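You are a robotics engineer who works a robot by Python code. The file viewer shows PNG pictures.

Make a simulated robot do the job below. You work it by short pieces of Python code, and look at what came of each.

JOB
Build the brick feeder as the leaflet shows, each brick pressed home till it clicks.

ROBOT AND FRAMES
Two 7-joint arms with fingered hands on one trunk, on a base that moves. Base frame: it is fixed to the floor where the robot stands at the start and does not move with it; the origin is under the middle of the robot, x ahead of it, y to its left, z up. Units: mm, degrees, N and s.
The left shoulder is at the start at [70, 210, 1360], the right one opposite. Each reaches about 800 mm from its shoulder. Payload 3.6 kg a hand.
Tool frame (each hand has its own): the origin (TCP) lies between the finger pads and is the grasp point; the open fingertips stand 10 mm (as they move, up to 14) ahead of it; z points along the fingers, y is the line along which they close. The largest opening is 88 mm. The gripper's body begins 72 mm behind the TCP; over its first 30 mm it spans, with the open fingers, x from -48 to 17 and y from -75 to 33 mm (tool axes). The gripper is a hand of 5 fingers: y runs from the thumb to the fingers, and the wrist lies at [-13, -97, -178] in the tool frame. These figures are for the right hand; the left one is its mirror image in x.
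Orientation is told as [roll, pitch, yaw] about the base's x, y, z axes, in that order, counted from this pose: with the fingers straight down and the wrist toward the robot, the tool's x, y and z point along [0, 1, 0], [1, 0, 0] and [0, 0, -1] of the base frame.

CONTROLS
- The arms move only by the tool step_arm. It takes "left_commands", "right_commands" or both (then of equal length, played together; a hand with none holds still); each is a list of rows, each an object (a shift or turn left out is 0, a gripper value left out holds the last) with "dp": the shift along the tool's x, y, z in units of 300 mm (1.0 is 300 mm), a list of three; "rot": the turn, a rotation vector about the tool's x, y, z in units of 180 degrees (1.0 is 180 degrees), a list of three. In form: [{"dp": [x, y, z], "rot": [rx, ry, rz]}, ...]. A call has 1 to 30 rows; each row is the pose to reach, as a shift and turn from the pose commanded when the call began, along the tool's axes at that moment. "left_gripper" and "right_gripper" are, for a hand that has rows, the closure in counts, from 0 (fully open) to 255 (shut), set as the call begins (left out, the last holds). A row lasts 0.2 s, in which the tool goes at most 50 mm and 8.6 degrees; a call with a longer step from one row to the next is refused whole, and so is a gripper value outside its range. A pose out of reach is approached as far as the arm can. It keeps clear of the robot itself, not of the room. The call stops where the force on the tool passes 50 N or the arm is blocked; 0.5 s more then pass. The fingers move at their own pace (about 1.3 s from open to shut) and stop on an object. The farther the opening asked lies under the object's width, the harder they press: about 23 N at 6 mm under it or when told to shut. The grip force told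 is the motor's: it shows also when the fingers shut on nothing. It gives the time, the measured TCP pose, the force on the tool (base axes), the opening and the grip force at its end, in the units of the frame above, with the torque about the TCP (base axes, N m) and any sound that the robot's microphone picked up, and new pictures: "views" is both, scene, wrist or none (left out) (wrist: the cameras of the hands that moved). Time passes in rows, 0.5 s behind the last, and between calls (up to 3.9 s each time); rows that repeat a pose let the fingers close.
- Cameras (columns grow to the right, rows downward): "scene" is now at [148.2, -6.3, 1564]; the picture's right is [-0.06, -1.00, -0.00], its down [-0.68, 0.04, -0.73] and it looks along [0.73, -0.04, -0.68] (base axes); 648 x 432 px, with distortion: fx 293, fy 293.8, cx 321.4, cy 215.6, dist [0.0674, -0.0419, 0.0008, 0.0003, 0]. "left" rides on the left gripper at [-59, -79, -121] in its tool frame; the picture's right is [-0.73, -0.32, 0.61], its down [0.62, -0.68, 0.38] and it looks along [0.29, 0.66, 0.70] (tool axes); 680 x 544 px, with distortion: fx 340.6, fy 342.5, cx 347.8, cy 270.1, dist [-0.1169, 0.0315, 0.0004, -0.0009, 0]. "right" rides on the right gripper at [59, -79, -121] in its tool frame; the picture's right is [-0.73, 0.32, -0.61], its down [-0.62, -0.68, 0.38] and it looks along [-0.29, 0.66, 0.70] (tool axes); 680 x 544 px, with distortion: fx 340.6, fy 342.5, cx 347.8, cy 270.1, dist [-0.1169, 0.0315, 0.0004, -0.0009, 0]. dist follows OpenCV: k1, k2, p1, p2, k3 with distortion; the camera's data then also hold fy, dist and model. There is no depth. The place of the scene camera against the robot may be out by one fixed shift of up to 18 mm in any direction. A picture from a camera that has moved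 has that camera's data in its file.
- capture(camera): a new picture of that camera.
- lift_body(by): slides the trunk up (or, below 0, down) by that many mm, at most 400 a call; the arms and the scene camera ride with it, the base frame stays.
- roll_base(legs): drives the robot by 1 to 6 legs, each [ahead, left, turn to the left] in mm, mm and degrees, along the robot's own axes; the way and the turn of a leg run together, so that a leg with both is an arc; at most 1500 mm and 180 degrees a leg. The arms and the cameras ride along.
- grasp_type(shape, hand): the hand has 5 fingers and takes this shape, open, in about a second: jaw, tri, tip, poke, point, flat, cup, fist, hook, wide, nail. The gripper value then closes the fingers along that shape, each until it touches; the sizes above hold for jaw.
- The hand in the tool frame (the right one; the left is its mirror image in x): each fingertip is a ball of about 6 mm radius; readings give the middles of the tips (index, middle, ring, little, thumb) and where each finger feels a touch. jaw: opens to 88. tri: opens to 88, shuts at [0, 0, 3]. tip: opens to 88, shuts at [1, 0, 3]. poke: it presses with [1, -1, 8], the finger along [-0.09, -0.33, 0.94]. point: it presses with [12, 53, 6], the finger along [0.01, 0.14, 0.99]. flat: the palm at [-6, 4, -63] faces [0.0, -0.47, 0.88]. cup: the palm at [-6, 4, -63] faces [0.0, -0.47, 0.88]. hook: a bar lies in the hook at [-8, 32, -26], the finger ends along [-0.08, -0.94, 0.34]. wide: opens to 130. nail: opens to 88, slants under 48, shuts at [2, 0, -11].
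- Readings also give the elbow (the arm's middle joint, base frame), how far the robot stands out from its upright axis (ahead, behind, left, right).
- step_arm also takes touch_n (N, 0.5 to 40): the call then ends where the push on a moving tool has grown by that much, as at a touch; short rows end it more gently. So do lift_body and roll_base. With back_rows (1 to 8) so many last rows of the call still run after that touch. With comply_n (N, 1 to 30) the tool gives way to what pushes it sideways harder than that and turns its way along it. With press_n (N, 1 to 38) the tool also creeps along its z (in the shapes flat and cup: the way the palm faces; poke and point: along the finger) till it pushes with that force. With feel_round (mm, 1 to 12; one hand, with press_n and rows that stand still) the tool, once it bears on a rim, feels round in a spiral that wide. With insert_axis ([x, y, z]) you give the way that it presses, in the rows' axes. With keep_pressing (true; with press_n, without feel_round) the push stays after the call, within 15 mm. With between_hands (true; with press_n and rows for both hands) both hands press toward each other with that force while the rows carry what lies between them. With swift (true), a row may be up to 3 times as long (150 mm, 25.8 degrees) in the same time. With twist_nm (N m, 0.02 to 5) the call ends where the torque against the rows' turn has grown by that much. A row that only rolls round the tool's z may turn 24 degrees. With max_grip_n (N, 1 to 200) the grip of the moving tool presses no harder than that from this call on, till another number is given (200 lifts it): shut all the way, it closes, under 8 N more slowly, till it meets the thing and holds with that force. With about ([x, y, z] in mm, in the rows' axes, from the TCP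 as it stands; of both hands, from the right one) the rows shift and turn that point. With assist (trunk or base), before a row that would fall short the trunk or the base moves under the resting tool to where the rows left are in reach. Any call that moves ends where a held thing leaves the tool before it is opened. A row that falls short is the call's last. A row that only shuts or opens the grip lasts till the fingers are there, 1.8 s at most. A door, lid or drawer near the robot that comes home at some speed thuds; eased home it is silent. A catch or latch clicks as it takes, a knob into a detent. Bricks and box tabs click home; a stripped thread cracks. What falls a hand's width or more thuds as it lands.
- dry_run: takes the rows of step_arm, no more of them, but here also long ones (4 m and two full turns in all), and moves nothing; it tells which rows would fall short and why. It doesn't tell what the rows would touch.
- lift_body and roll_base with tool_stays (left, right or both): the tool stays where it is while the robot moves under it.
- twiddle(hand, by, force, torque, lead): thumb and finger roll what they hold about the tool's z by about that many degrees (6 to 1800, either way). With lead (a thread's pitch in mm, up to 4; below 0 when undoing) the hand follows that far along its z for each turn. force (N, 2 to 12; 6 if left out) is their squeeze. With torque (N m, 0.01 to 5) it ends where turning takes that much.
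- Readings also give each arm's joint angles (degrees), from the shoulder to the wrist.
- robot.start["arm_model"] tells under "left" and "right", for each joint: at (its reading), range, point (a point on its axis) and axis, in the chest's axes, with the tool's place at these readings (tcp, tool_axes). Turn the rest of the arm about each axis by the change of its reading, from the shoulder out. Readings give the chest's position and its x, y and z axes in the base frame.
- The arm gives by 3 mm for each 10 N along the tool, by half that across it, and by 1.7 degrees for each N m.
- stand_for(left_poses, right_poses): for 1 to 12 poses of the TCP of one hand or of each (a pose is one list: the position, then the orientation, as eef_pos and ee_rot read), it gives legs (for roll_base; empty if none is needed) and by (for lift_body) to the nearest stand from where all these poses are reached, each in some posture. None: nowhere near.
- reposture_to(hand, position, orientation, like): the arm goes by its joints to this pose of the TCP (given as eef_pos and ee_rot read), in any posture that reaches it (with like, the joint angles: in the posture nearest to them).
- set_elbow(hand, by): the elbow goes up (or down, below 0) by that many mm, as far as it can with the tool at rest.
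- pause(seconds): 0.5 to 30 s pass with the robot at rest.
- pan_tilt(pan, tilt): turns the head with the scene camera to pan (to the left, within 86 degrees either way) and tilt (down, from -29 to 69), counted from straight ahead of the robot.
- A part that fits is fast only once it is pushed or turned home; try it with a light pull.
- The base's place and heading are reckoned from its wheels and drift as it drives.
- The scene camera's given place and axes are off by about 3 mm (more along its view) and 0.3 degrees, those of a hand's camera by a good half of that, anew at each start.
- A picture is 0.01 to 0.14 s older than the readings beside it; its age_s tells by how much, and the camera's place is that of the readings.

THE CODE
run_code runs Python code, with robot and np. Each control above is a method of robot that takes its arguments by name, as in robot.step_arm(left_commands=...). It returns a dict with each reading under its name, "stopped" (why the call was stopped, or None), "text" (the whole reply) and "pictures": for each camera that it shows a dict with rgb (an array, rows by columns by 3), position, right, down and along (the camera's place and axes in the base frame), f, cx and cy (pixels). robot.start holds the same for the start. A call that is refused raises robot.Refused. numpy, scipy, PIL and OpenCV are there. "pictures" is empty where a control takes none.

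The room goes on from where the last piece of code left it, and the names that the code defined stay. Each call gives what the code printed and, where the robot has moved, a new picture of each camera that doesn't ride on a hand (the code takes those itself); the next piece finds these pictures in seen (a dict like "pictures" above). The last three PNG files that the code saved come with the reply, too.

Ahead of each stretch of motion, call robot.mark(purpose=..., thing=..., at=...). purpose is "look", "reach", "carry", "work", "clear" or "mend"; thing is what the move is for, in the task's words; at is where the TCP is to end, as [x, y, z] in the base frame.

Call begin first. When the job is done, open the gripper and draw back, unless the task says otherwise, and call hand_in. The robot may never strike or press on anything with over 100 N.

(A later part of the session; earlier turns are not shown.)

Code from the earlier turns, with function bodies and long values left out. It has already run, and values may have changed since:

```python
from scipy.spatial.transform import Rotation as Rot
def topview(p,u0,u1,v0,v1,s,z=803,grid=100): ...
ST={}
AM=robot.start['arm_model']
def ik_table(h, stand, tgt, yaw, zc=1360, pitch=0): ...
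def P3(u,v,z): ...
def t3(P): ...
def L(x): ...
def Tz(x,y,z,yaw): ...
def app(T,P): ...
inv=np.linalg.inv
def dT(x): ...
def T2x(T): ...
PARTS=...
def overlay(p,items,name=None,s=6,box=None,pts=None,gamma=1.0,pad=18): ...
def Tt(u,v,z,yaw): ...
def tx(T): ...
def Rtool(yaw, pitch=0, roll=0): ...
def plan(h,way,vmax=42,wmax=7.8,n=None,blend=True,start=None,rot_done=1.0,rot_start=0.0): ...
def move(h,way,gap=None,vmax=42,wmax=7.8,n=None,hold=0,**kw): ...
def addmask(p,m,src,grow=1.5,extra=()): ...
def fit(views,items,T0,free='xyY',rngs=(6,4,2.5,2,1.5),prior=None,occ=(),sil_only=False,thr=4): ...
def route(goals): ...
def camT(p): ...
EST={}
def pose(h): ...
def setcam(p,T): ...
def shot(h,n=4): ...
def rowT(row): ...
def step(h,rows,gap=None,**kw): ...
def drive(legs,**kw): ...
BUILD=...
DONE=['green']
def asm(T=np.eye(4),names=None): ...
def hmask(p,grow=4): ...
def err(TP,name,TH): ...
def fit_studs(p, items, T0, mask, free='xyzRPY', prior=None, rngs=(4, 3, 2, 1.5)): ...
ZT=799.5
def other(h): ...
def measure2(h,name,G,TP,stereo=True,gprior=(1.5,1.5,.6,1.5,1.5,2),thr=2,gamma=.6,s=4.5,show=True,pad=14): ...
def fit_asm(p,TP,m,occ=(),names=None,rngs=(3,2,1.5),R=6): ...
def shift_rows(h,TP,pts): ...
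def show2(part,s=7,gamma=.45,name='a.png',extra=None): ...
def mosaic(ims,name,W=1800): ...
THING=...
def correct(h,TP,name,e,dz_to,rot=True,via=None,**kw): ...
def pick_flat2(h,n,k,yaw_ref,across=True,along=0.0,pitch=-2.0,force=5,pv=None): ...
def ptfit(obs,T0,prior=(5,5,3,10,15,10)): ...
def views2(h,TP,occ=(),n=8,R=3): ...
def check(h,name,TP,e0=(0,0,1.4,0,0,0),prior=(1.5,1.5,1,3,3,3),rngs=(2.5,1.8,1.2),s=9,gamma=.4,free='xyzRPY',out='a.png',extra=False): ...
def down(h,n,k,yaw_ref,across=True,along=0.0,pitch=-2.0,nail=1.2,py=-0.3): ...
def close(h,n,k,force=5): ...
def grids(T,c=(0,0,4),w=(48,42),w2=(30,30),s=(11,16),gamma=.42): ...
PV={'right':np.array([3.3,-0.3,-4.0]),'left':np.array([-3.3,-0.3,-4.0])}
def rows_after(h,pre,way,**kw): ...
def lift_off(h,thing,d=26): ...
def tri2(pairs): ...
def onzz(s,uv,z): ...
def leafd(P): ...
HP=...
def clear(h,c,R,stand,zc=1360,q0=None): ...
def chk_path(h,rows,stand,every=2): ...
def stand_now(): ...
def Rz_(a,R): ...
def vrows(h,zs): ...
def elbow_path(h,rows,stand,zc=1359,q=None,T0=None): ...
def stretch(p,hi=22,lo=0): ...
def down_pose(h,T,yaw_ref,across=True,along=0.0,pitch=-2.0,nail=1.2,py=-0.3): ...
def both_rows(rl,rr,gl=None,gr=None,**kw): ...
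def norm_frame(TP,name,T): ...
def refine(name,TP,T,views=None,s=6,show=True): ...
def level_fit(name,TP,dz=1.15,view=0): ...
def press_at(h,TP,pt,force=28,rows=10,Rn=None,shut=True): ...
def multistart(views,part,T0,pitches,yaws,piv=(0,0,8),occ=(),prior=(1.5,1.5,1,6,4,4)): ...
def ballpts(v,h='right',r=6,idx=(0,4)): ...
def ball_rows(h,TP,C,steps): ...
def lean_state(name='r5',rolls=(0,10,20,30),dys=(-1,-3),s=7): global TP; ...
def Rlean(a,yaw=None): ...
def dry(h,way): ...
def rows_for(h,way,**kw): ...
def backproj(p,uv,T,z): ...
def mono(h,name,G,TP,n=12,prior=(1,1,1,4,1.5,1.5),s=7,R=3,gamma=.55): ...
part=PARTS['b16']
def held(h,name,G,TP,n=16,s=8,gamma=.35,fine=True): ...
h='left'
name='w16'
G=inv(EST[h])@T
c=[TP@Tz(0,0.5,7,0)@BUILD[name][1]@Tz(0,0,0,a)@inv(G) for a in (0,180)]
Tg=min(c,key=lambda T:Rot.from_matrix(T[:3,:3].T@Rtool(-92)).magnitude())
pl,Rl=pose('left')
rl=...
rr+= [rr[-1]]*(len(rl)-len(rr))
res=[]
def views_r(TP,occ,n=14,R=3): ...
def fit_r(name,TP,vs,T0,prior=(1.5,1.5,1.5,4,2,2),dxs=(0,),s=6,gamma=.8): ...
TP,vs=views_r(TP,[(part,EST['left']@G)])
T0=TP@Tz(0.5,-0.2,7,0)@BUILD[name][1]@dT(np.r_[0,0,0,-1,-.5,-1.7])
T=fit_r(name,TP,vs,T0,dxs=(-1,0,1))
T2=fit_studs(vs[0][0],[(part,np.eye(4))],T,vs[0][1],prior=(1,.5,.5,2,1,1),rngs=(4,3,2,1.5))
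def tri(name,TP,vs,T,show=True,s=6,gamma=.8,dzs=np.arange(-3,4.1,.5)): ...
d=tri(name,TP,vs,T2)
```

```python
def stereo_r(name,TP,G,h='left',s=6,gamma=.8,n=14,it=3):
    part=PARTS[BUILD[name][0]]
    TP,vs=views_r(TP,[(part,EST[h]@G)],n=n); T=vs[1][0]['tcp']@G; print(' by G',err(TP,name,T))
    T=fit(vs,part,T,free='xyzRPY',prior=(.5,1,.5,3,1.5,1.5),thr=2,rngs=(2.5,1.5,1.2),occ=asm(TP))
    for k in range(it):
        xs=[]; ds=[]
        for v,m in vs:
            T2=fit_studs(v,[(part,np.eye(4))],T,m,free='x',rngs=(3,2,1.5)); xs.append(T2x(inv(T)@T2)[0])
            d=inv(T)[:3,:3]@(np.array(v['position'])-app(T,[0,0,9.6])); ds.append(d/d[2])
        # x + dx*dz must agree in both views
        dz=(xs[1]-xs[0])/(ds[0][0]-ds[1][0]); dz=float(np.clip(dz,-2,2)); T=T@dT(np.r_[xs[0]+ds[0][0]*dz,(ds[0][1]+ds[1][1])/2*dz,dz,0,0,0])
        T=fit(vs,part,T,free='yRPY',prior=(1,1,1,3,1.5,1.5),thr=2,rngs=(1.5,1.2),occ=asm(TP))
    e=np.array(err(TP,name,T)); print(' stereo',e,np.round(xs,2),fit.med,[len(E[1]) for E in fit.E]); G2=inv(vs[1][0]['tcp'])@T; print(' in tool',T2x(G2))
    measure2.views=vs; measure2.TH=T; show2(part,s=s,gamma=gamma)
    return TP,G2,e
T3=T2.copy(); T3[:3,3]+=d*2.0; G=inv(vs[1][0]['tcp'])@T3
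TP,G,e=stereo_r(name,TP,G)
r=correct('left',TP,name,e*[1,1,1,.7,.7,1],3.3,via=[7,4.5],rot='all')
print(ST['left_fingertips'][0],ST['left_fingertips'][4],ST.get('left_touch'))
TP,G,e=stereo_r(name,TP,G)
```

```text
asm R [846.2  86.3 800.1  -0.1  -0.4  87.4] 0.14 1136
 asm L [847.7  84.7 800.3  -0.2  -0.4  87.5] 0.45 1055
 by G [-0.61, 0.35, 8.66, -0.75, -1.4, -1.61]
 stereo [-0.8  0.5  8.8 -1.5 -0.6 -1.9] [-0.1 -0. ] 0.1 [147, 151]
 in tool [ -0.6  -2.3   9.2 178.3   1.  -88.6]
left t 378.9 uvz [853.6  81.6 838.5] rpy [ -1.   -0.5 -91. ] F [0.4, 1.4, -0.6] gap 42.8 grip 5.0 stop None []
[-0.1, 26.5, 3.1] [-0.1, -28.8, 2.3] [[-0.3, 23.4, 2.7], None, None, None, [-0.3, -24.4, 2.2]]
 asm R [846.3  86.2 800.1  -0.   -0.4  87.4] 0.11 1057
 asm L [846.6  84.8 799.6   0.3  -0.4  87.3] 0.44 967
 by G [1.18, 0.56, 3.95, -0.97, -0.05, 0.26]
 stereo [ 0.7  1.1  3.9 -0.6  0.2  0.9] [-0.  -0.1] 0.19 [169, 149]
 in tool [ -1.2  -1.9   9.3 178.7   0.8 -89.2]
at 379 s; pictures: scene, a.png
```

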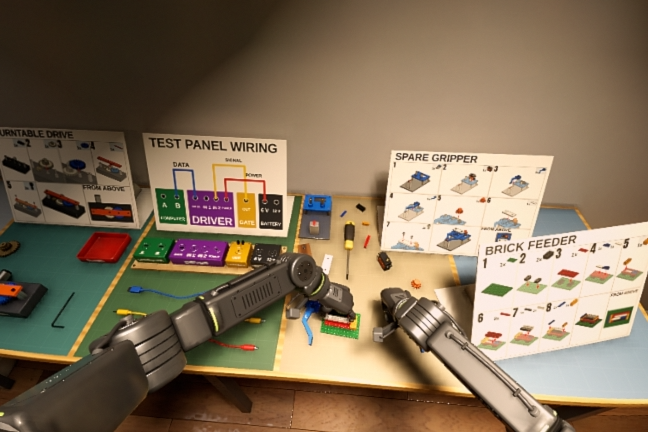

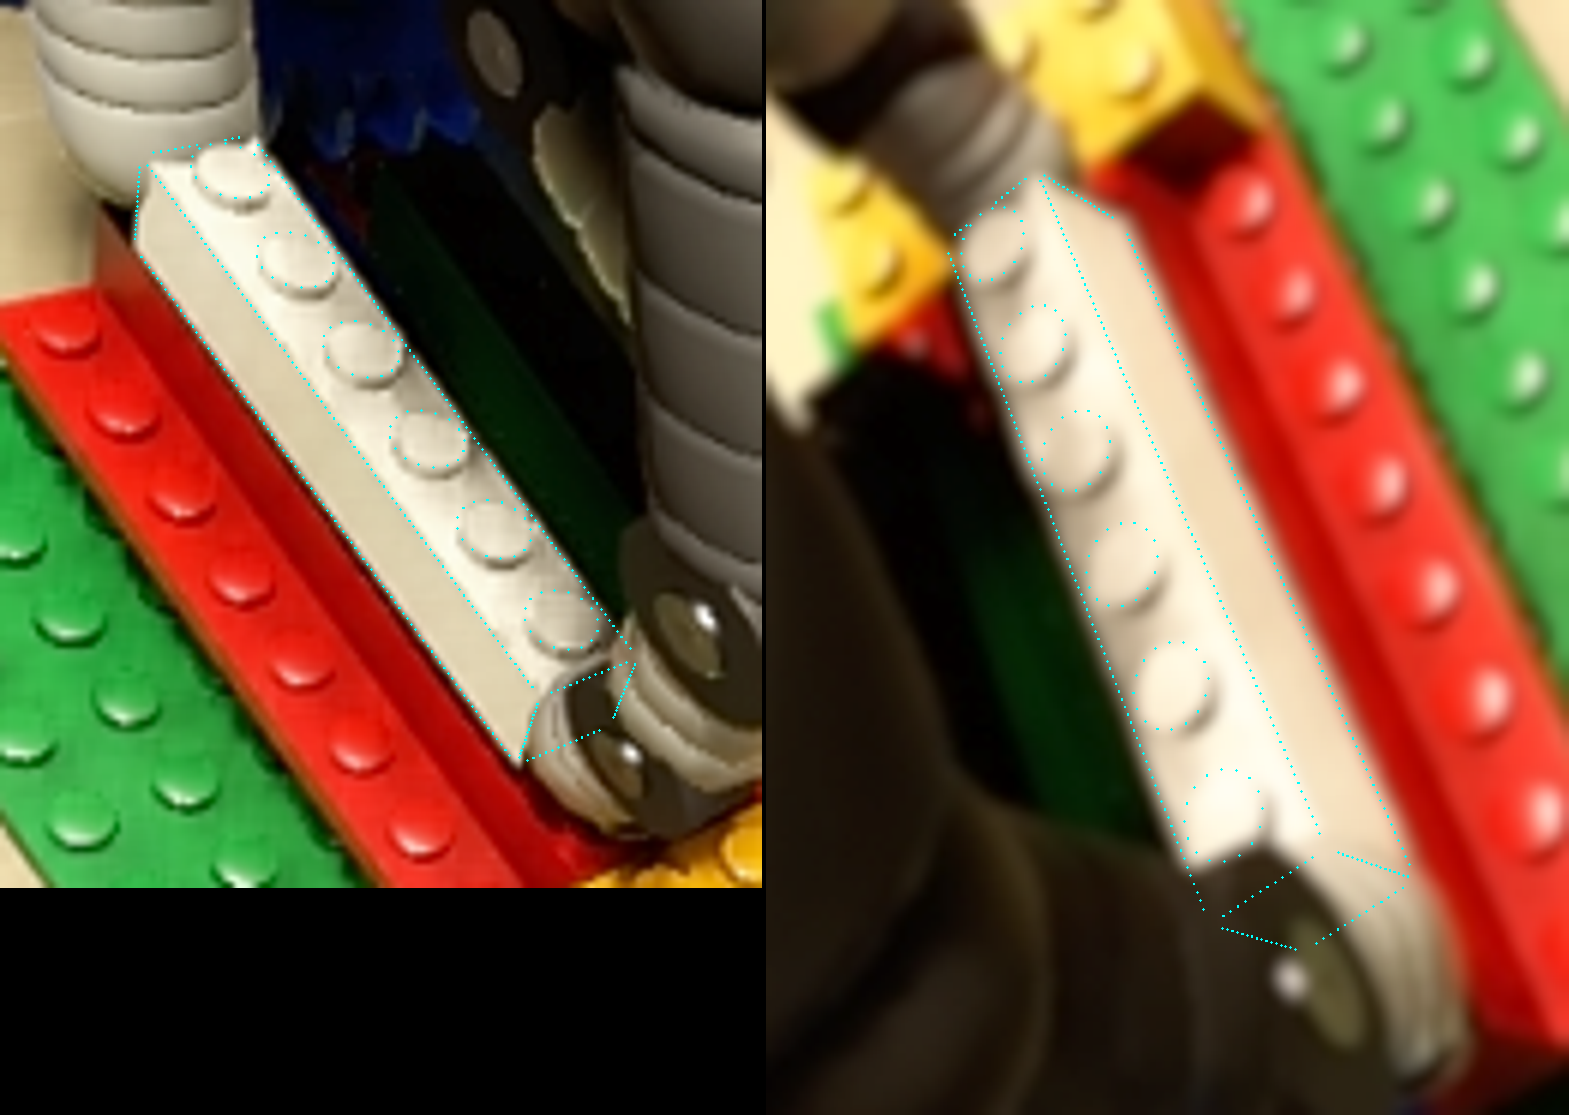

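```python
r=correct('left',TP,name,[0.65,0.85,3.8,0,0,0.75],1.9,via=[3.3,2.4],rot=True)
print(ST['left_fingertips'][0],ST['left_fingertips'][4],ST.get('left_touch'))
TP,G,e=stereo_r(name,TP,G)
for dz in (1.15,1.7,2.3): level_fit(name,TP,dz=dz,view=0)
```

```text
left t 379.7 uvz [852.9  82.3 836.8] rpy [ -1.   -0.6 -91.7] F [-0.3, 0.3, 1.5] gap 43.3 grip 5.2 stop None []
[-0.1, 26.5, 3.1] [-0.1, -28.8, 2.3] [[-0.4, 24.1, 4.1], None, None, None, [0.2, -24.8, 1.9]]
 asm R [845.9  86.2 800.1  -0.   -0.4  87.5] 0.13 1058
 asm L [846.7  84.8 800.4   0.3  -0.4  87.3] 0.37 941
 by G [0.03, 0.29, 1.42, -0.59, 0.32, 0.22]
 stereo [ 0.   0.   1.6 -2.5  0.5 -0.1] [-0. -0.] 0.23 [170, 142]
 in tool [ -0.9  -1.8   9.1 176.9   0.6 -88.8]
  level fit view 0 [0.43, -0.07, 1.15, 0.0, 0.0, -0.01] 0.14 167
  level fit view 0 [0.19, 0.21, 1.7, 0.0, 0.0, 0.02] 0.15 166
  level fit view 0 [-0.08, 0.51, 2.3, 0.0, -0.0, 0.0] 0.15 167
at 380 s; pictures: scene, a.png
```

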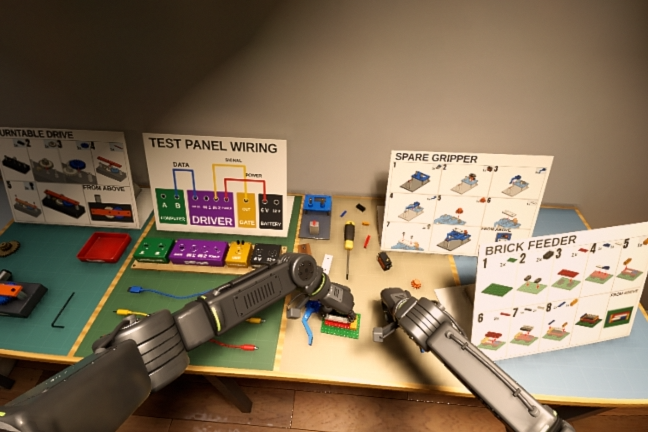

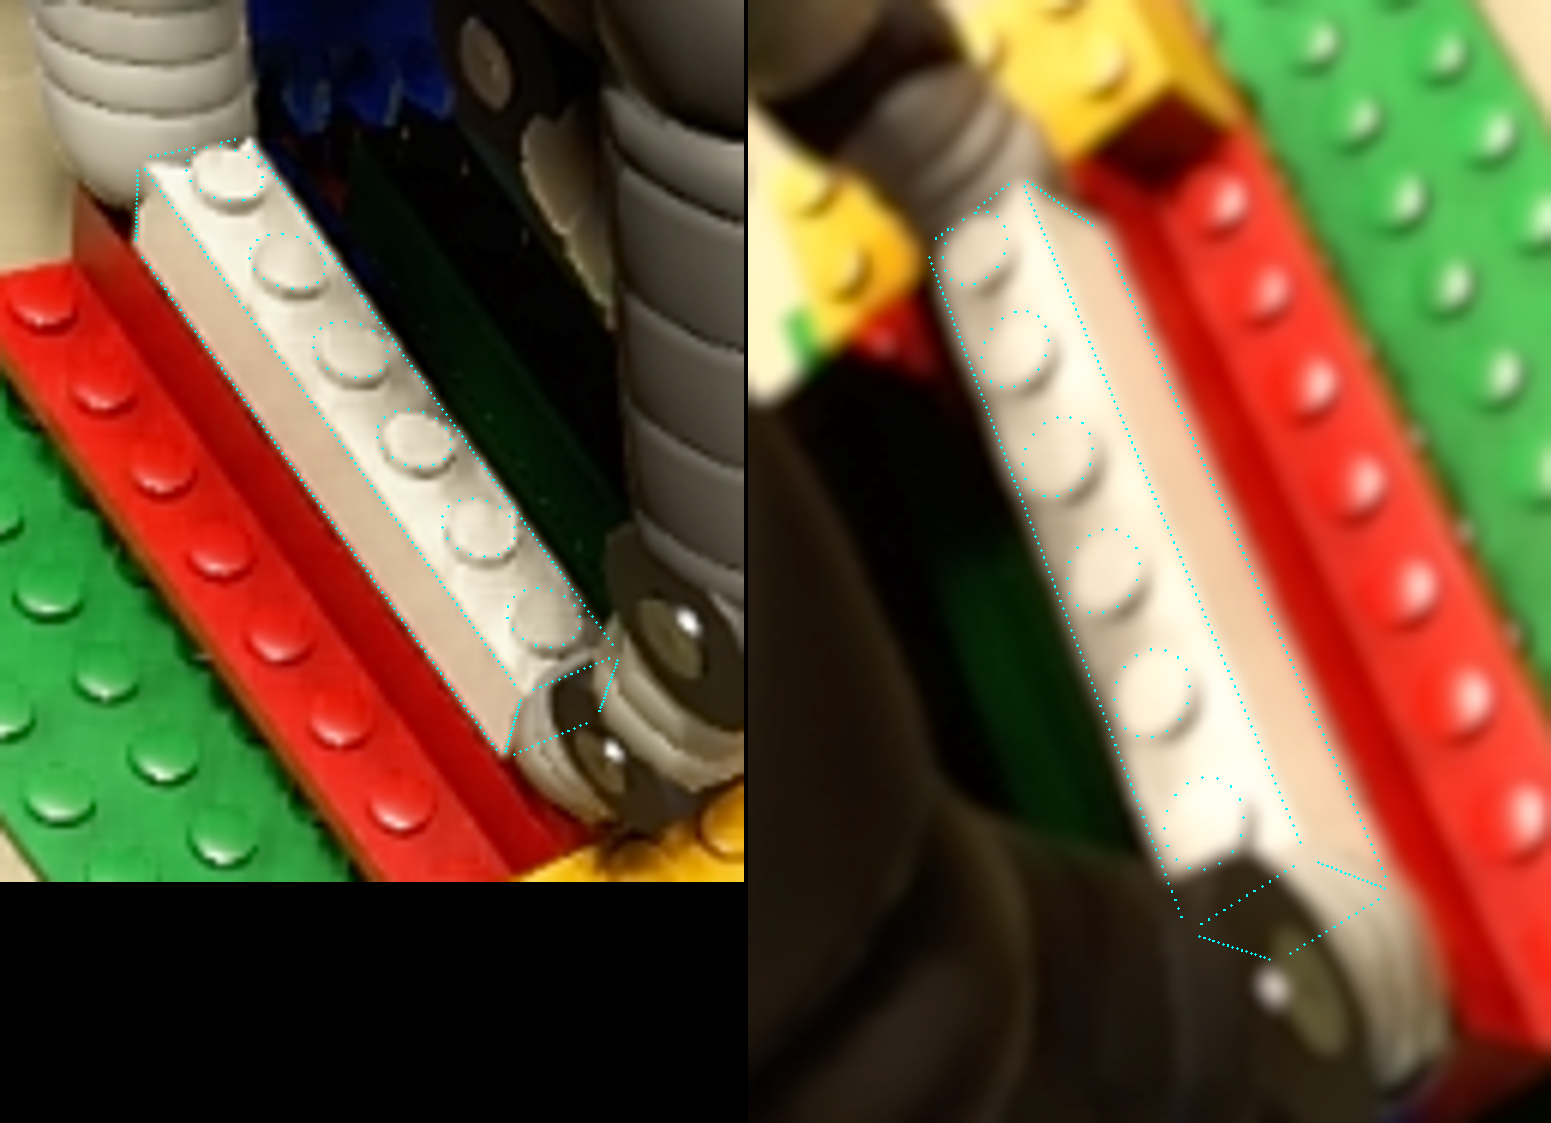

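```python
r=step(h,vrows(h,[0.6]))
print(ST['left_fingertips'][0],ST['left_fingertips'][4],ST.get('left_touch'))
robot.mark(purpose="clear",thing=THING[name],at=L(pose('left')[0]+[0,0,18]))
r=step(h,vrows(h,[0,0.1,0.6,3,9,18]),gap=53)
TP,vs=views_r(TP,[(part,TP@BUILD[name][1])]); measure2.views=vs
for dz in (1.15,1.7):
    for vw in (0,1): T=level_fit(name,TP,dz=dz,view=vw)
measure2.TH=TP@Tz(0,0,1.15,0)@BUILD[name][1]; show2(part,s=6,gamma=.8)
```

```text
left t 380.4 uvz [853.1  82.2 837.2] rpy [ -1.   -0.7 -91.6] F [-0.8, -0.5, -0.6] gap 43.4 grip 5.1 stop None []
[-0.1, 26.5, 3.1] [-0.1, -28.8, 2.3] [[0.4, 23.3, 2.9], None, None, None, [-0.4, -25.0, 1.7]]
left t 383.0 uvz [852.9  82.1 854.8] rpy [ -1.   -0.7 -91.6] F [-0.3, 0.3, 0.1] gap 51.9 grip 0.1 stop None []
 asm R [846.1  86.  800.2   0.   -0.5  87.8] 0.13 1257
 asm L [847.2  84.8 801.4   0.   -0.2  87.7] 0.38 1288
  level fit view 0 [0.24, -0.31, 1.15, 0.0, -0.0, -0.03] 0.13 223
  level fit view 1 [-0.21, -0.3, 1.15, -0.0, -0.0, 0.05] 0.13 196
  level fit view 0 [-0.05, -0.04, 1.7, -0.0, -0.0, -0.05] 0.13 223
  level fit view 1 [0.11, -0.08, 1.7, 0.0, -0.0, 0.08] 0.15 197
at 383 s; pictures: scene, a.png
```

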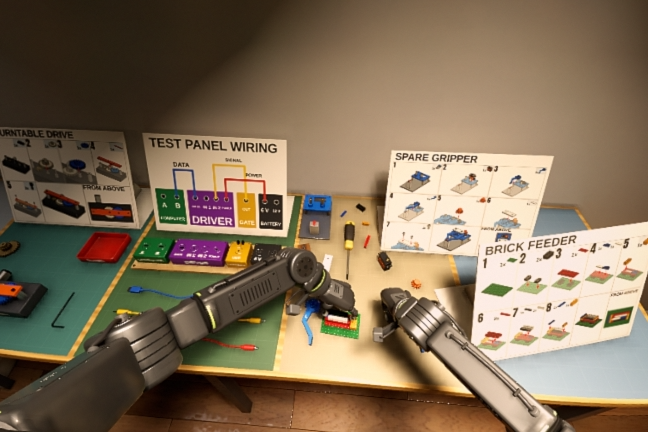

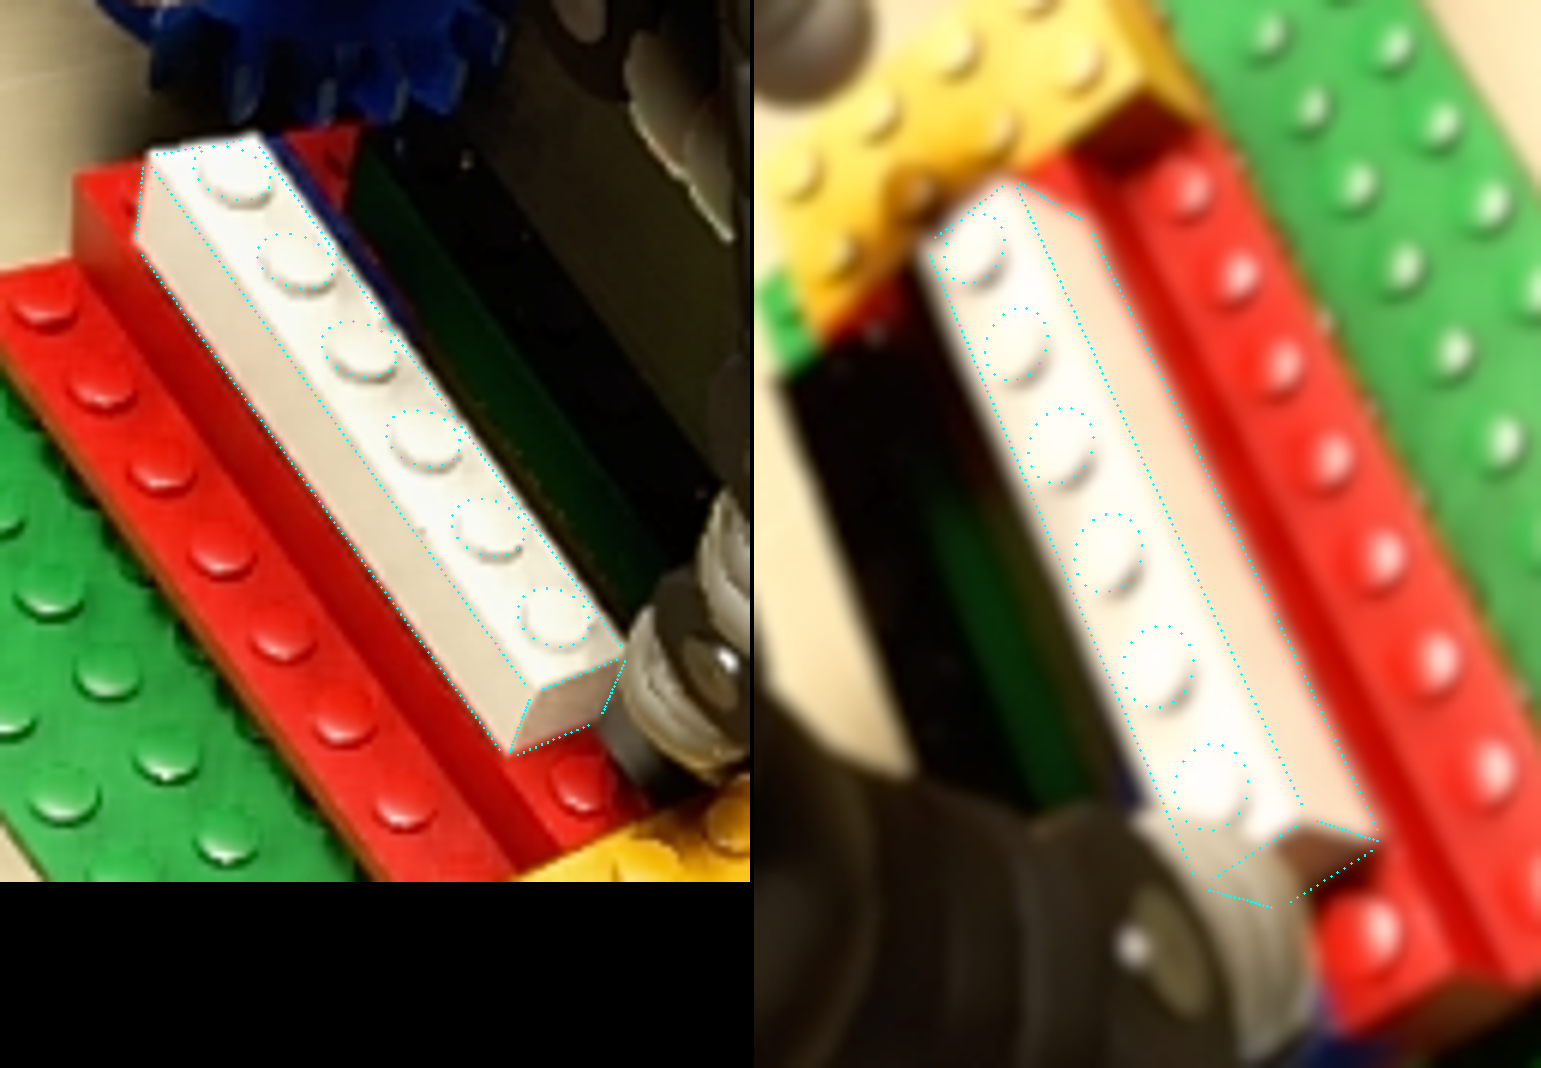

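```python
import itertools
poses=[('left',(865,467,797),-28,'p14 pick'),('left',(788,430,797),-90,'o13 pick'),('left',(812,85,823),-2,'p14 place'),('left',(884,90,823),-2,'o13 place'),('right',(700,130,852),60,'view'),('right',(812,85,826),-2,'press')]
rg={hh:np.array(AM[hh]['range']) for hh in ('left','right')}
out=[]
for u,v,hd,zc in itertools.product((843,790),(-250,-215),(0,-15,-30),(1360,1290,1220)):
    row=[]
    for hh,tg,yw,nm in poses:
        q,e_,el,wr=ik_table(hh,(u,v,hd),tg,yw,zc=zc)
        mg=np.minimum(q-rg[hh][:,0],rg[hh][:,1]-q).min(); row.append((round(e_),int(mg)))
    print(u,v,hd,zc,row)
print(robot.start['text'][:1500])
```

```text
843 -250 0 1360 [(95, 9), (134, 9), (0, 21), (0, 24), (0, 44), (0, 21)]
843 -250 0 1290 [(59, 9), (103, 9), (0, 14), (0, 16), (0, 31), (0, 14)]
843 -250 0 1220 [(30, 9), (78, 9), (0, 6), (0, 7), (0, 21), (0, 6)]
843 -250 -15 1360 [(51, 9), (91, 9), (0, 21), (0, 25), (0, 38), (0, 22)]
843 -250 -15 1290 [(13, 9), (59, 9), (0, 14), (0, 17), (0, 34), (0, 13)]
843 -250 -15 1220 [(0, 37), (33, 9), (0, 6), (0, 8), (0, 30), (0, 6)]
843 -250 -30 1360 [(13, 9), (54, 9), (0, 20), (0, 25), (0, 34), (0, 22)]
843 -250 -30 1290 [(0, 41), (20, 9), (0, 14), (0, 16), (0, 31), (0, 14)]
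843 -250 -30 1220 [(0, 33), (0, 18), (0, 7), (0, 2), (0, 29), (0, 5)]
843 -215 0 1360 [(68, 9), (109, 9), (0, 21), (0, 25), (0, 39), (0, 22)]
843 -215 0 1290 [(32, 9), (77, 9), (0, 15), (0, 17), (0, 25), (0, 15)]
843 -215 0 1220 [(2, 9), (51, 9), (0, 8), (0, 9), (0, 14), (0, 8)]
843 -215 -15 1360 [(25, 9), (67, 9), (0, 21), (0, 25), (0, 39), (0, 22)]
843 -215 -15 1290 [(0, 35), (33, 9), (0, 15), (0, 18), (0, 34), (0, 15)]
843 -215 -15 1220 [(0, 32), (6, 9), (0, 8), (0, 6), (0, 25), (0, 8)]
843 -215 -30 1360 [(0, 33), (30, 9), (0, 20), (0, 25), (0, 35), (0, 24)]
843 -215 -30 1290 [(0, 39), (0, 22), (0, 15), (0, 14), (0, 31), (0, 15)]
843 -215 -30 1220 [(0, 32), (0, 22), (0, 8), (4, 1), (0, 29), (0, 7)]
790 -250 0 1360 [(87, 9), (124, 9), (0, 24), (0, 27), (0, 43), (0, 19)]
790 -250 0 1290 [(51, 9), (93, 9), (0, 15), (0, 17), (0, 31), (0, 12)]
790 -250 0 1220 [(22, 9), (68, 9), (0, 7), (0, 6), (0, 21), (0, 5)]
790 -250 -15 1360 [(44, 9), (83, 9), (0, 24), (0, 28), (0, 38), (0, 20)]
790 -250 -15 1290 [(7, 9), (51, 9), (0, 16), (0, 18), (0, 33), (0, 12)]
790 -250 -15 1220 [(0, 35), (24, 9), (0, 8), (0, 5), (0, 29), (0, 6)]
790 -250 -30 1360 [(9, 9), (48, 9), (0, 24), (0, 26), (0, 32), (0, 15)]
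790 -250 -30 1290 [(0, 41), (14, 9), (0, 17), (0, 13), (0, 31), (0, 13)]
790 -250 -30 1220 [(0, 34), (0, 17), (0, 3), (9, 1), (0, 29), (0, 6)]
790 -215 0 1360 [(60, 9), (99, 9), (0, 24), (0, 28), (0, 39), (0, 19)]
790 -215 0 1290 [(23, 9), (67, 9), (0, 17), (0, 19), (0, 25), (0, 13)]
790 -215 0 1220 [(0, 25), (41, 9), (0, 9), (0, 8), (0, 14), (0, 7)]
790 -215 -15 1360 [(18, 9), (58, 9), (0, 24), (0, 28), (0, 38), (0, 20)]
790 -215 -15 1290 [(0, 40), (25, 9), (0, 17), (0, 15), (0, 32), (0, 14)]
790 -215 -15 1220 [(0, 32), (0, 16), (0, 8), (0, 2), (0, 25), (0, 8)]
790 -215 -30 1360 [(0, 37), (24, 9), (0, 24), (0, 23), (0, 35), (0, 18)]
790 -215 -30 1290 [(0, 40), (0, 21), (0, 15), (0, 12), (0, 31), (0, 15)]
790 -215 -30 1220 [(0, 34), (0, 22), (0, 2), (18, 1), (0, 29), (0, 8)]
time: 0.0
left_eef_pos: [428.1, 165.6, 964.2]
left_ee_rot: [0.0, 0.1, -0.1]
left_wrist_force: [-0.3, -0.2, -0.2]
left_moment: [-0.01, 0.01, -0.02]
left_finger_gap: 87.7
left_grasp_force: 0.1
left_shape: jaw
left_fingertips: [[-4.9, 48.7, 2.4], [9.1, 50.3, 2.9], [23.2, 50.2, 0.2], [35.5, 47.9, -15.4], [0.1, -49.2, 0.5]]
left_joint angles: [-6.5, 12.7, -14.4, 122.4, -1.0, -77.4, 19.3]
left_elbow: [61.3, 268.7, 1057.3]
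right_eef_pos: [428.6, -202.3, 998.5]
right_ee_rot: [0.0, 0.0, -0.1]
right_wrist_force: [-0.3, 0.6, 0.1]
right_moment: [0.0, 0.04, 0.01]
right_finger_gap: 87.8
right_grasp_force: 0.0
right_shape: jaw
right_fingertips: [[5.0, 48.3, 1.6], [-9.6, 49.6, 3.8], [-23.1, 50.0, 0.1], [-36.8, 48.0, -16.1], [-0.3, -50.0, 1.2]]
right_joint angles: [6.1, 43.6, -30.6, 127.2, 14.7, -77.5, 46.7]
right_elbow: [119.9, -412.6, 1130.2]
trunk travel left (down, up): [-896.0, 44.0]
robot x, y, heading: [2.1, -0.4, 0.4]
stands out: [493.0, 267.0, 331.0, 487.0]
chest position: [2.7, -1.0, 1360.5]
chest axes: [[1.0, 0.0, -0.0015], [0.0, 1.0, 0.0005], [0.0015, -0.0005, 1.0]]
head pan, tilt: [-3.3, 43.0]
at 383 s; pictures: none, as the robot has not moved
```

```python
Rn=Rtool(tx(TP)[5],-1); pt=[8,4.5,38.5]
c=app(TP,pt)-Rn@PV['right']+[0,0,4]
pr,Rr=pose('right'); pl,Rl=pose('left')
rr=plan('right',[(pr+[0,0,6]+(P3(20,0,0)-P3(0,0,0)),Rtool(35)),(c+[0,0,16],Rn),(c,Rn)],vmax=24)
rl=plan('left',[(pl+[0,0,14]+(P3(20,10,0)-P3(0,0,0)),Rl),(P3(985,190,885),Rtool(-60))],n=7); rl+=[rl[-1]]*(len(rr)-len(rl)); print(len(rr))
for i in range(0,len(rr),2):
    A=np.array([app(EST['right']@rowT(rr[i]),a) for a,_ in HP]); B=np.array([app(EST['left']@rowT(rl[i]),np.array(a)*[-1,1,1]) for a,_ in HP]); rad=np.array([b for _,b in HP])
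    print(i,round((np.linalg.norm(A[:,None]-B[None],axis=2)-rad[:,None]-rad[None]).min()),end='; ')
print(robot.dry_run(left_commands=rl,right_commands=rr)['text'].split('\n')[0])
```

```text
12
0 44; 2 54; 4 86; 6 110; 8 90; 10 79; every row is in reach
at 383 s; pictures: scene
```

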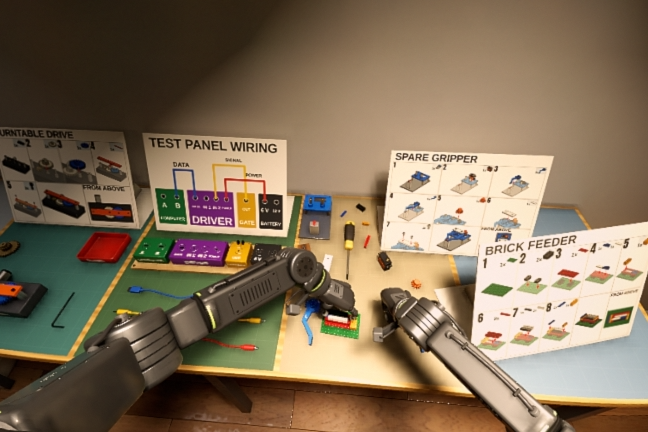

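```python
robot.mark(purpose="reach",thing=THING[name],at=L(c))
r=both_rows(rl,rr,gr=0,max_grip_n=8)
h='right'
p=shot(h,10); m=hmask(p); TP=fit_asm(p,TP,m,[(part,TP@BUILD[name][1])],R=4); print(tx(TP),fit.med,fit.n)
measure2.views=[(p,m)]; T=level_fit(name,TP,dz=1.55)
tips=np.array(ST['right_fingertips']); print([app(inv(TP)@EST[h],tips[i]).round(1) for i in (0,4)],app(inv(TP)@EST[h],PV[h]))
overlay(p,[(part,T)]+asm(TP),s=4,gamma=.7,pad=10,name='a.png');
```

```text
left t 386.6 uvz [984.6 190.2 885. ] rpy [ -0.1  -0.  -60.2] F [-1.1, -0.8, -0.9] gap 51.9 grip 0.1 stop None []
    [0.1, 31.1, 3.4] [0.0, -32.5, 2.3] None
right t 386.6 uvz [853.8  86.4 838.7] rpy [ 0.1 -0.9 87.8] F [0.4, 0.3, -0.1] gap 0.0 grip 7.9 stop None []
    [5.6, 3.3, -11.3] [1.1, -4.0, -11.8] None
[847.1  85.5 798.6   0.1  -0.2  87.7] 0.21 1113
  level fit view 0 [0.16, -0.21, 1.55, 0.0, -0.0, 0.02] 0.21 178
[array([10.1,  5. , 51.4]), array([ 2.8,  0.5, 51.8])] [ 6.6  3.6 44. ]
at 387 s; pictures: scene, a.png
```

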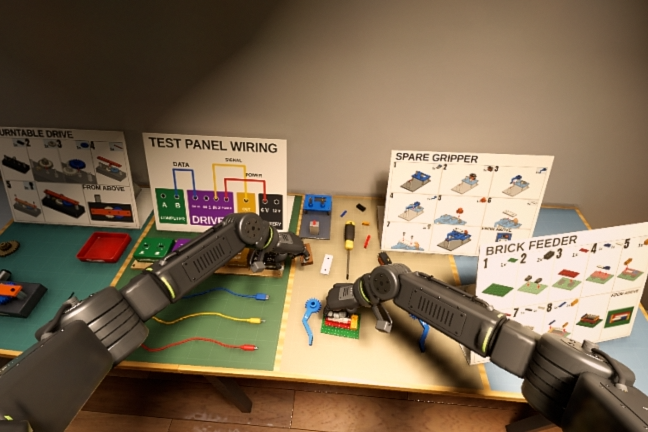

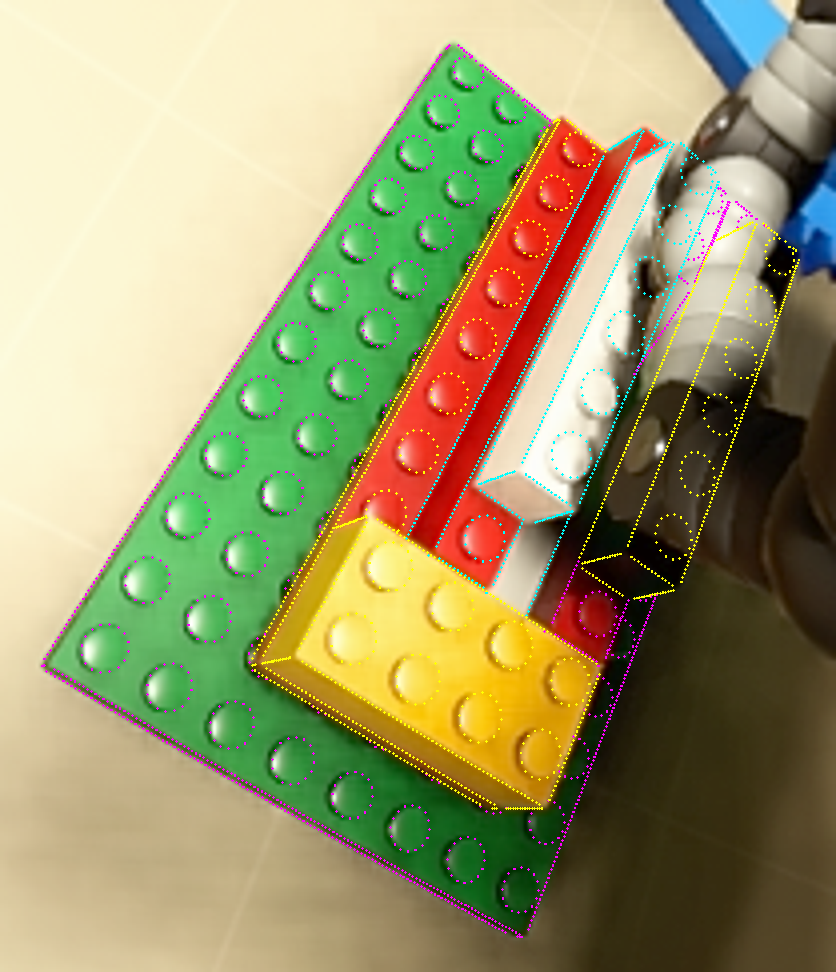

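```python
robot.mark(purpose="work",thing=THING[name],at=L(pose(h)[0]+[0,0,-7]))
r=step(h,shift_rows(h,TP,[(0.7,1.0,-2.5),(0.9,1.2,-4.2)]))
ck=press_at(h,TP,[7.5,4.8,38.5],force=30,rows=10,shut=False)
print(ST['right_fingertips'][0],ST['right_fingertips'][4])
```

```text
right t 387.6 uvz [854.6  85.1 834.6] rpy [ 0.1 -0.8 87.8] F [-0.3, 0.3, 0.1] gap 0.0 grip 8.3 stop None []
 shift [-0.2  0.2 -0. ] gap to top 1.5
right t 389.8 uvz [856.7  84.4 829.4] rpy [ 0.3 -1.4 88. ] F [-4.41, 0.4, 24.97] gap 2.1 grip 0.0 stop None ['heard: click']
  [-6.3, 1.7, 30.8] [[3.2, -0.3, -7.9], None, None, None, None] cop [9.6 5.9] CLICK
[4.2, 2.1, -12.9] [1.2, -5.4, -14.3]
at 390 s; pictures: scene
```

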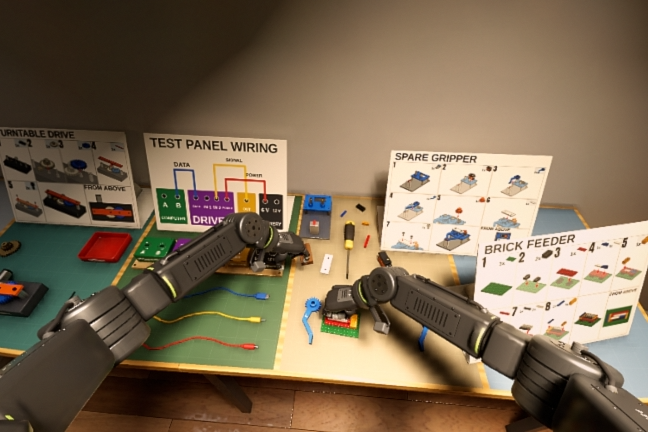

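```python
DONE.append('w16')
robot.mark(purpose="clear",thing=THING[name],at=L(P3(715,140,855)))
r=step('right',vrows('right',[7,14,26]),gap=6)
p0,R0=pose('right')
r=move('right',[(p0+[0,0,14]+(P3(-15,0,0)-P3(0,0,0)),R0),(P3(715,140,856),Rtool(68))],vmax=36)
p=shot('right',10); m=hmask(p); TP=fit_asm(p,TP,m,R=4); print(tx(TP),fit.med,fit.n)
overlay(p,asm(TP),s=7,gamma=.6,pad=10,name='a.png')
print(stand_now()); legs=route([(830,-225,-32)]); print(legs)
```

```text
right t 391.0 uvz [856.2  85.2 843.4] rpy [ 0.2 -0.9 88.1] F [0.2, -0.7, 0.2] gap 9.4 grip 0.1 stop None []
right t 392.7 uvz [715.  139.2 855.9] rpy [ 0.1 -0.1 67.9] F [-0.5, 0.4, -0.3] gap 6.9 grip 0.0 stop None []
[850.1  88.  798.5   0.1   0.1  87.3] 0.15 1240
(np.float64(842.9580589864114), np.float64(-365.5122443774787), 1.8999999999999986)
[ 847.1 -337.2] -5 corner 900 Lh [994.7 167.2] Rh [583.   51.8] Rel [ 353.8 -319.1]
[ 847.8 -308.6] -12 corner 891 Lh [934.9 209.7] Rh [539.7  46.5] Rel [ 355.8 -348.8]
[ 845.2 -280.1] -18 corner 880 Lh [870.5 244.9] Rh [497.3  36.1] Rel [ 361.4 -378.2]
[ 839.2 -252.1] -25 corner 866 Lh [802.3 272.2] Rh [456.5  20.8] Rel [ 370.4 -406.6]
[ 830. -225.] -32 corner 850 Lh [731.5 291.2] Rh [417.7   0.8] Rel [ 382.7 -433.8]
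[[141.1065557373094, 24.325346173627636, -33.9]]
at 393 s; pictures: scene, a.png
```

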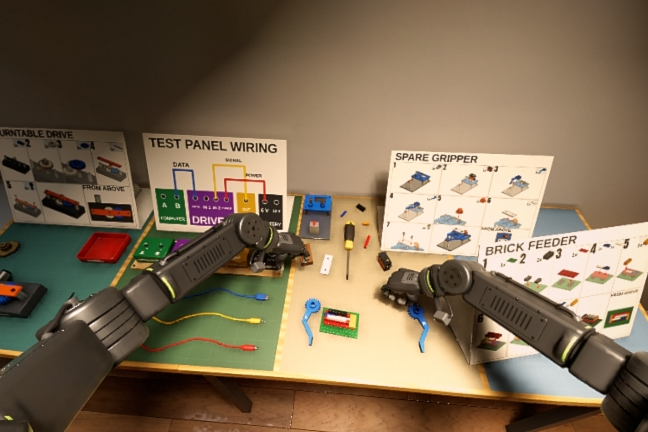

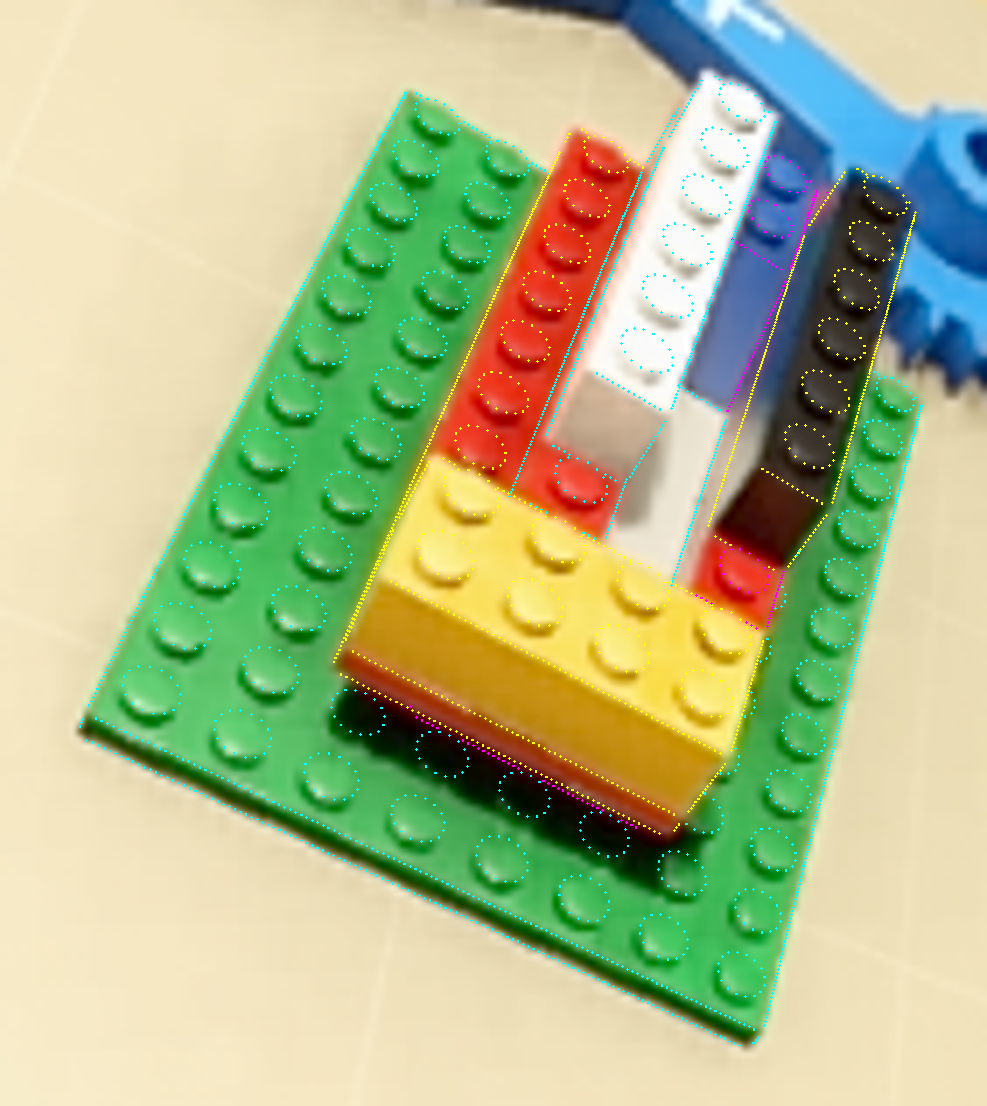

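```python
robot.mark(purpose="reach",thing=THING['p14'],at=L(P3(865,467,798)))
r=drive(legs,tool_stays='both'); print(r['stopped'],ST['time'])
print(t3(pose('left')[0]),t3(pose('right')[0]),t3(np.array(ST['left_elbow'])),t3(np.array(ST['right_elbow'])),ST['left_joint angles'],ST['right_joint angles'])
p=shot('right',10); m=hmask(p); TP2=fit_asm(p,TP,m,R=10); print(tx(TP2),fit.med,fit.n)
overlay(p,asm(TP2),s=4,gamma=.6,pad=30,name='a.png');
```

```text
base [ 830.8 -232. ] -30.3 None
right t 398.4 uvz [724.8 140.9 855.1] rpy [ 0.2 -0.  69. ] F [0.4, 0.4, -0.3] gap 6.9 grip 0.1 stop None []
None 398.4
[994.9 185.1 886.1] [724.8 140.9 855.1] [1258.4   36.6 1276.4] [ 483.7 -121.1 1125.1] [-51.0, 71.6, -4.4, 113.9, 30.5, -11.4, 19.1] [39.2, 11.6, -80.7, 75.5, 68.9, -47.2, -46.8]
[856.9  86.7 798.6   0.3  -0.1  88.4] 0.16 1229
at 398 s; pictures: scene, a.png
```

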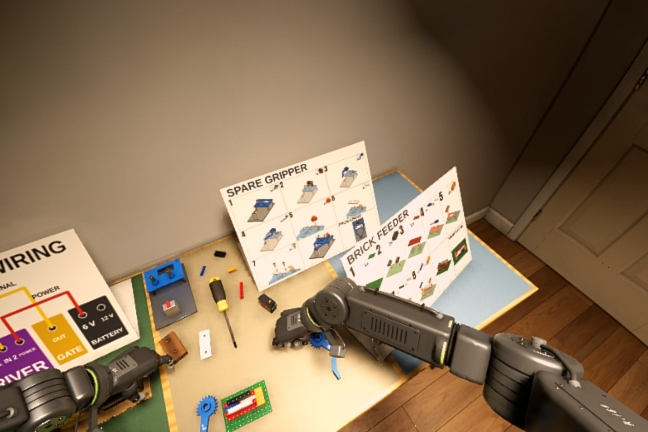

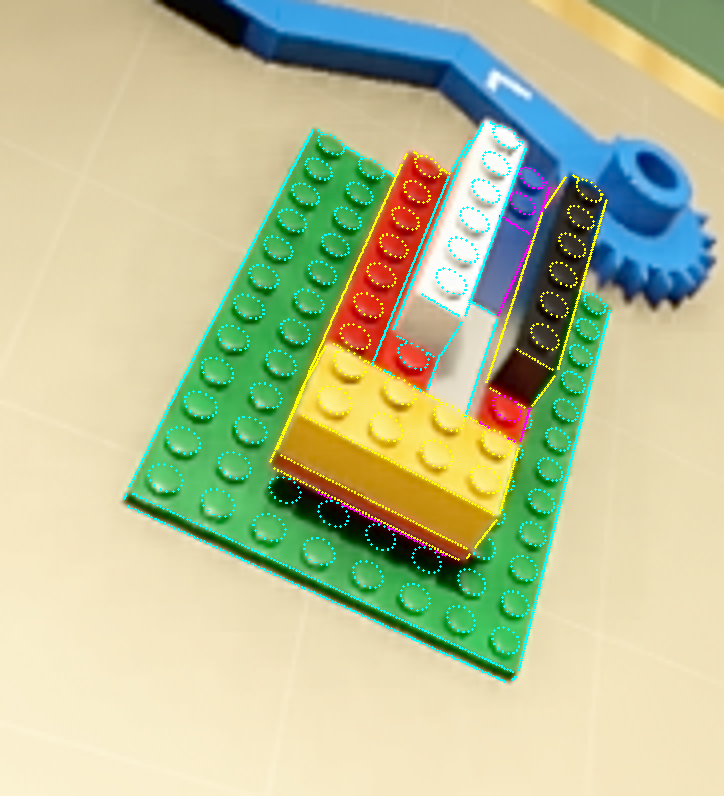

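```python
Dodo=TP2@inv(TP); Dodo=Tt(*tx(TP2)[[0,1]],0,tx(TP2)[5])@inv(Tt(*tx(TP)[[0,1]],0,tx(TP)[5])); TP=TP2
S=shot('scene',24); SG=S
print(tx(Dodo@Tt(865,467,ZT,-29)),tx(Dodo@Tt(788,428,ZT,90)))
im=topview(S,660,1060,250,570,3.5,z=802); im.save('a.png')
print(PARTS['p14'].studs,PARTS['o13'].studs)
```

```text
[879.2 465.4 799.5   0.    0.  -27.9] [801.5 427.9 799.5   0.    0.   91.1]
[[-12.    0.    3.2]
 [ -4.    0.    3.2]
 [  4.    0.    3.2]
 [ 12.    0.    3.2]] [[-8.   0.   9.6]
 [ 0.   0.   9.6]
 [ 8.   0.   9.6]]
at 398 s; pictures: a.png
```

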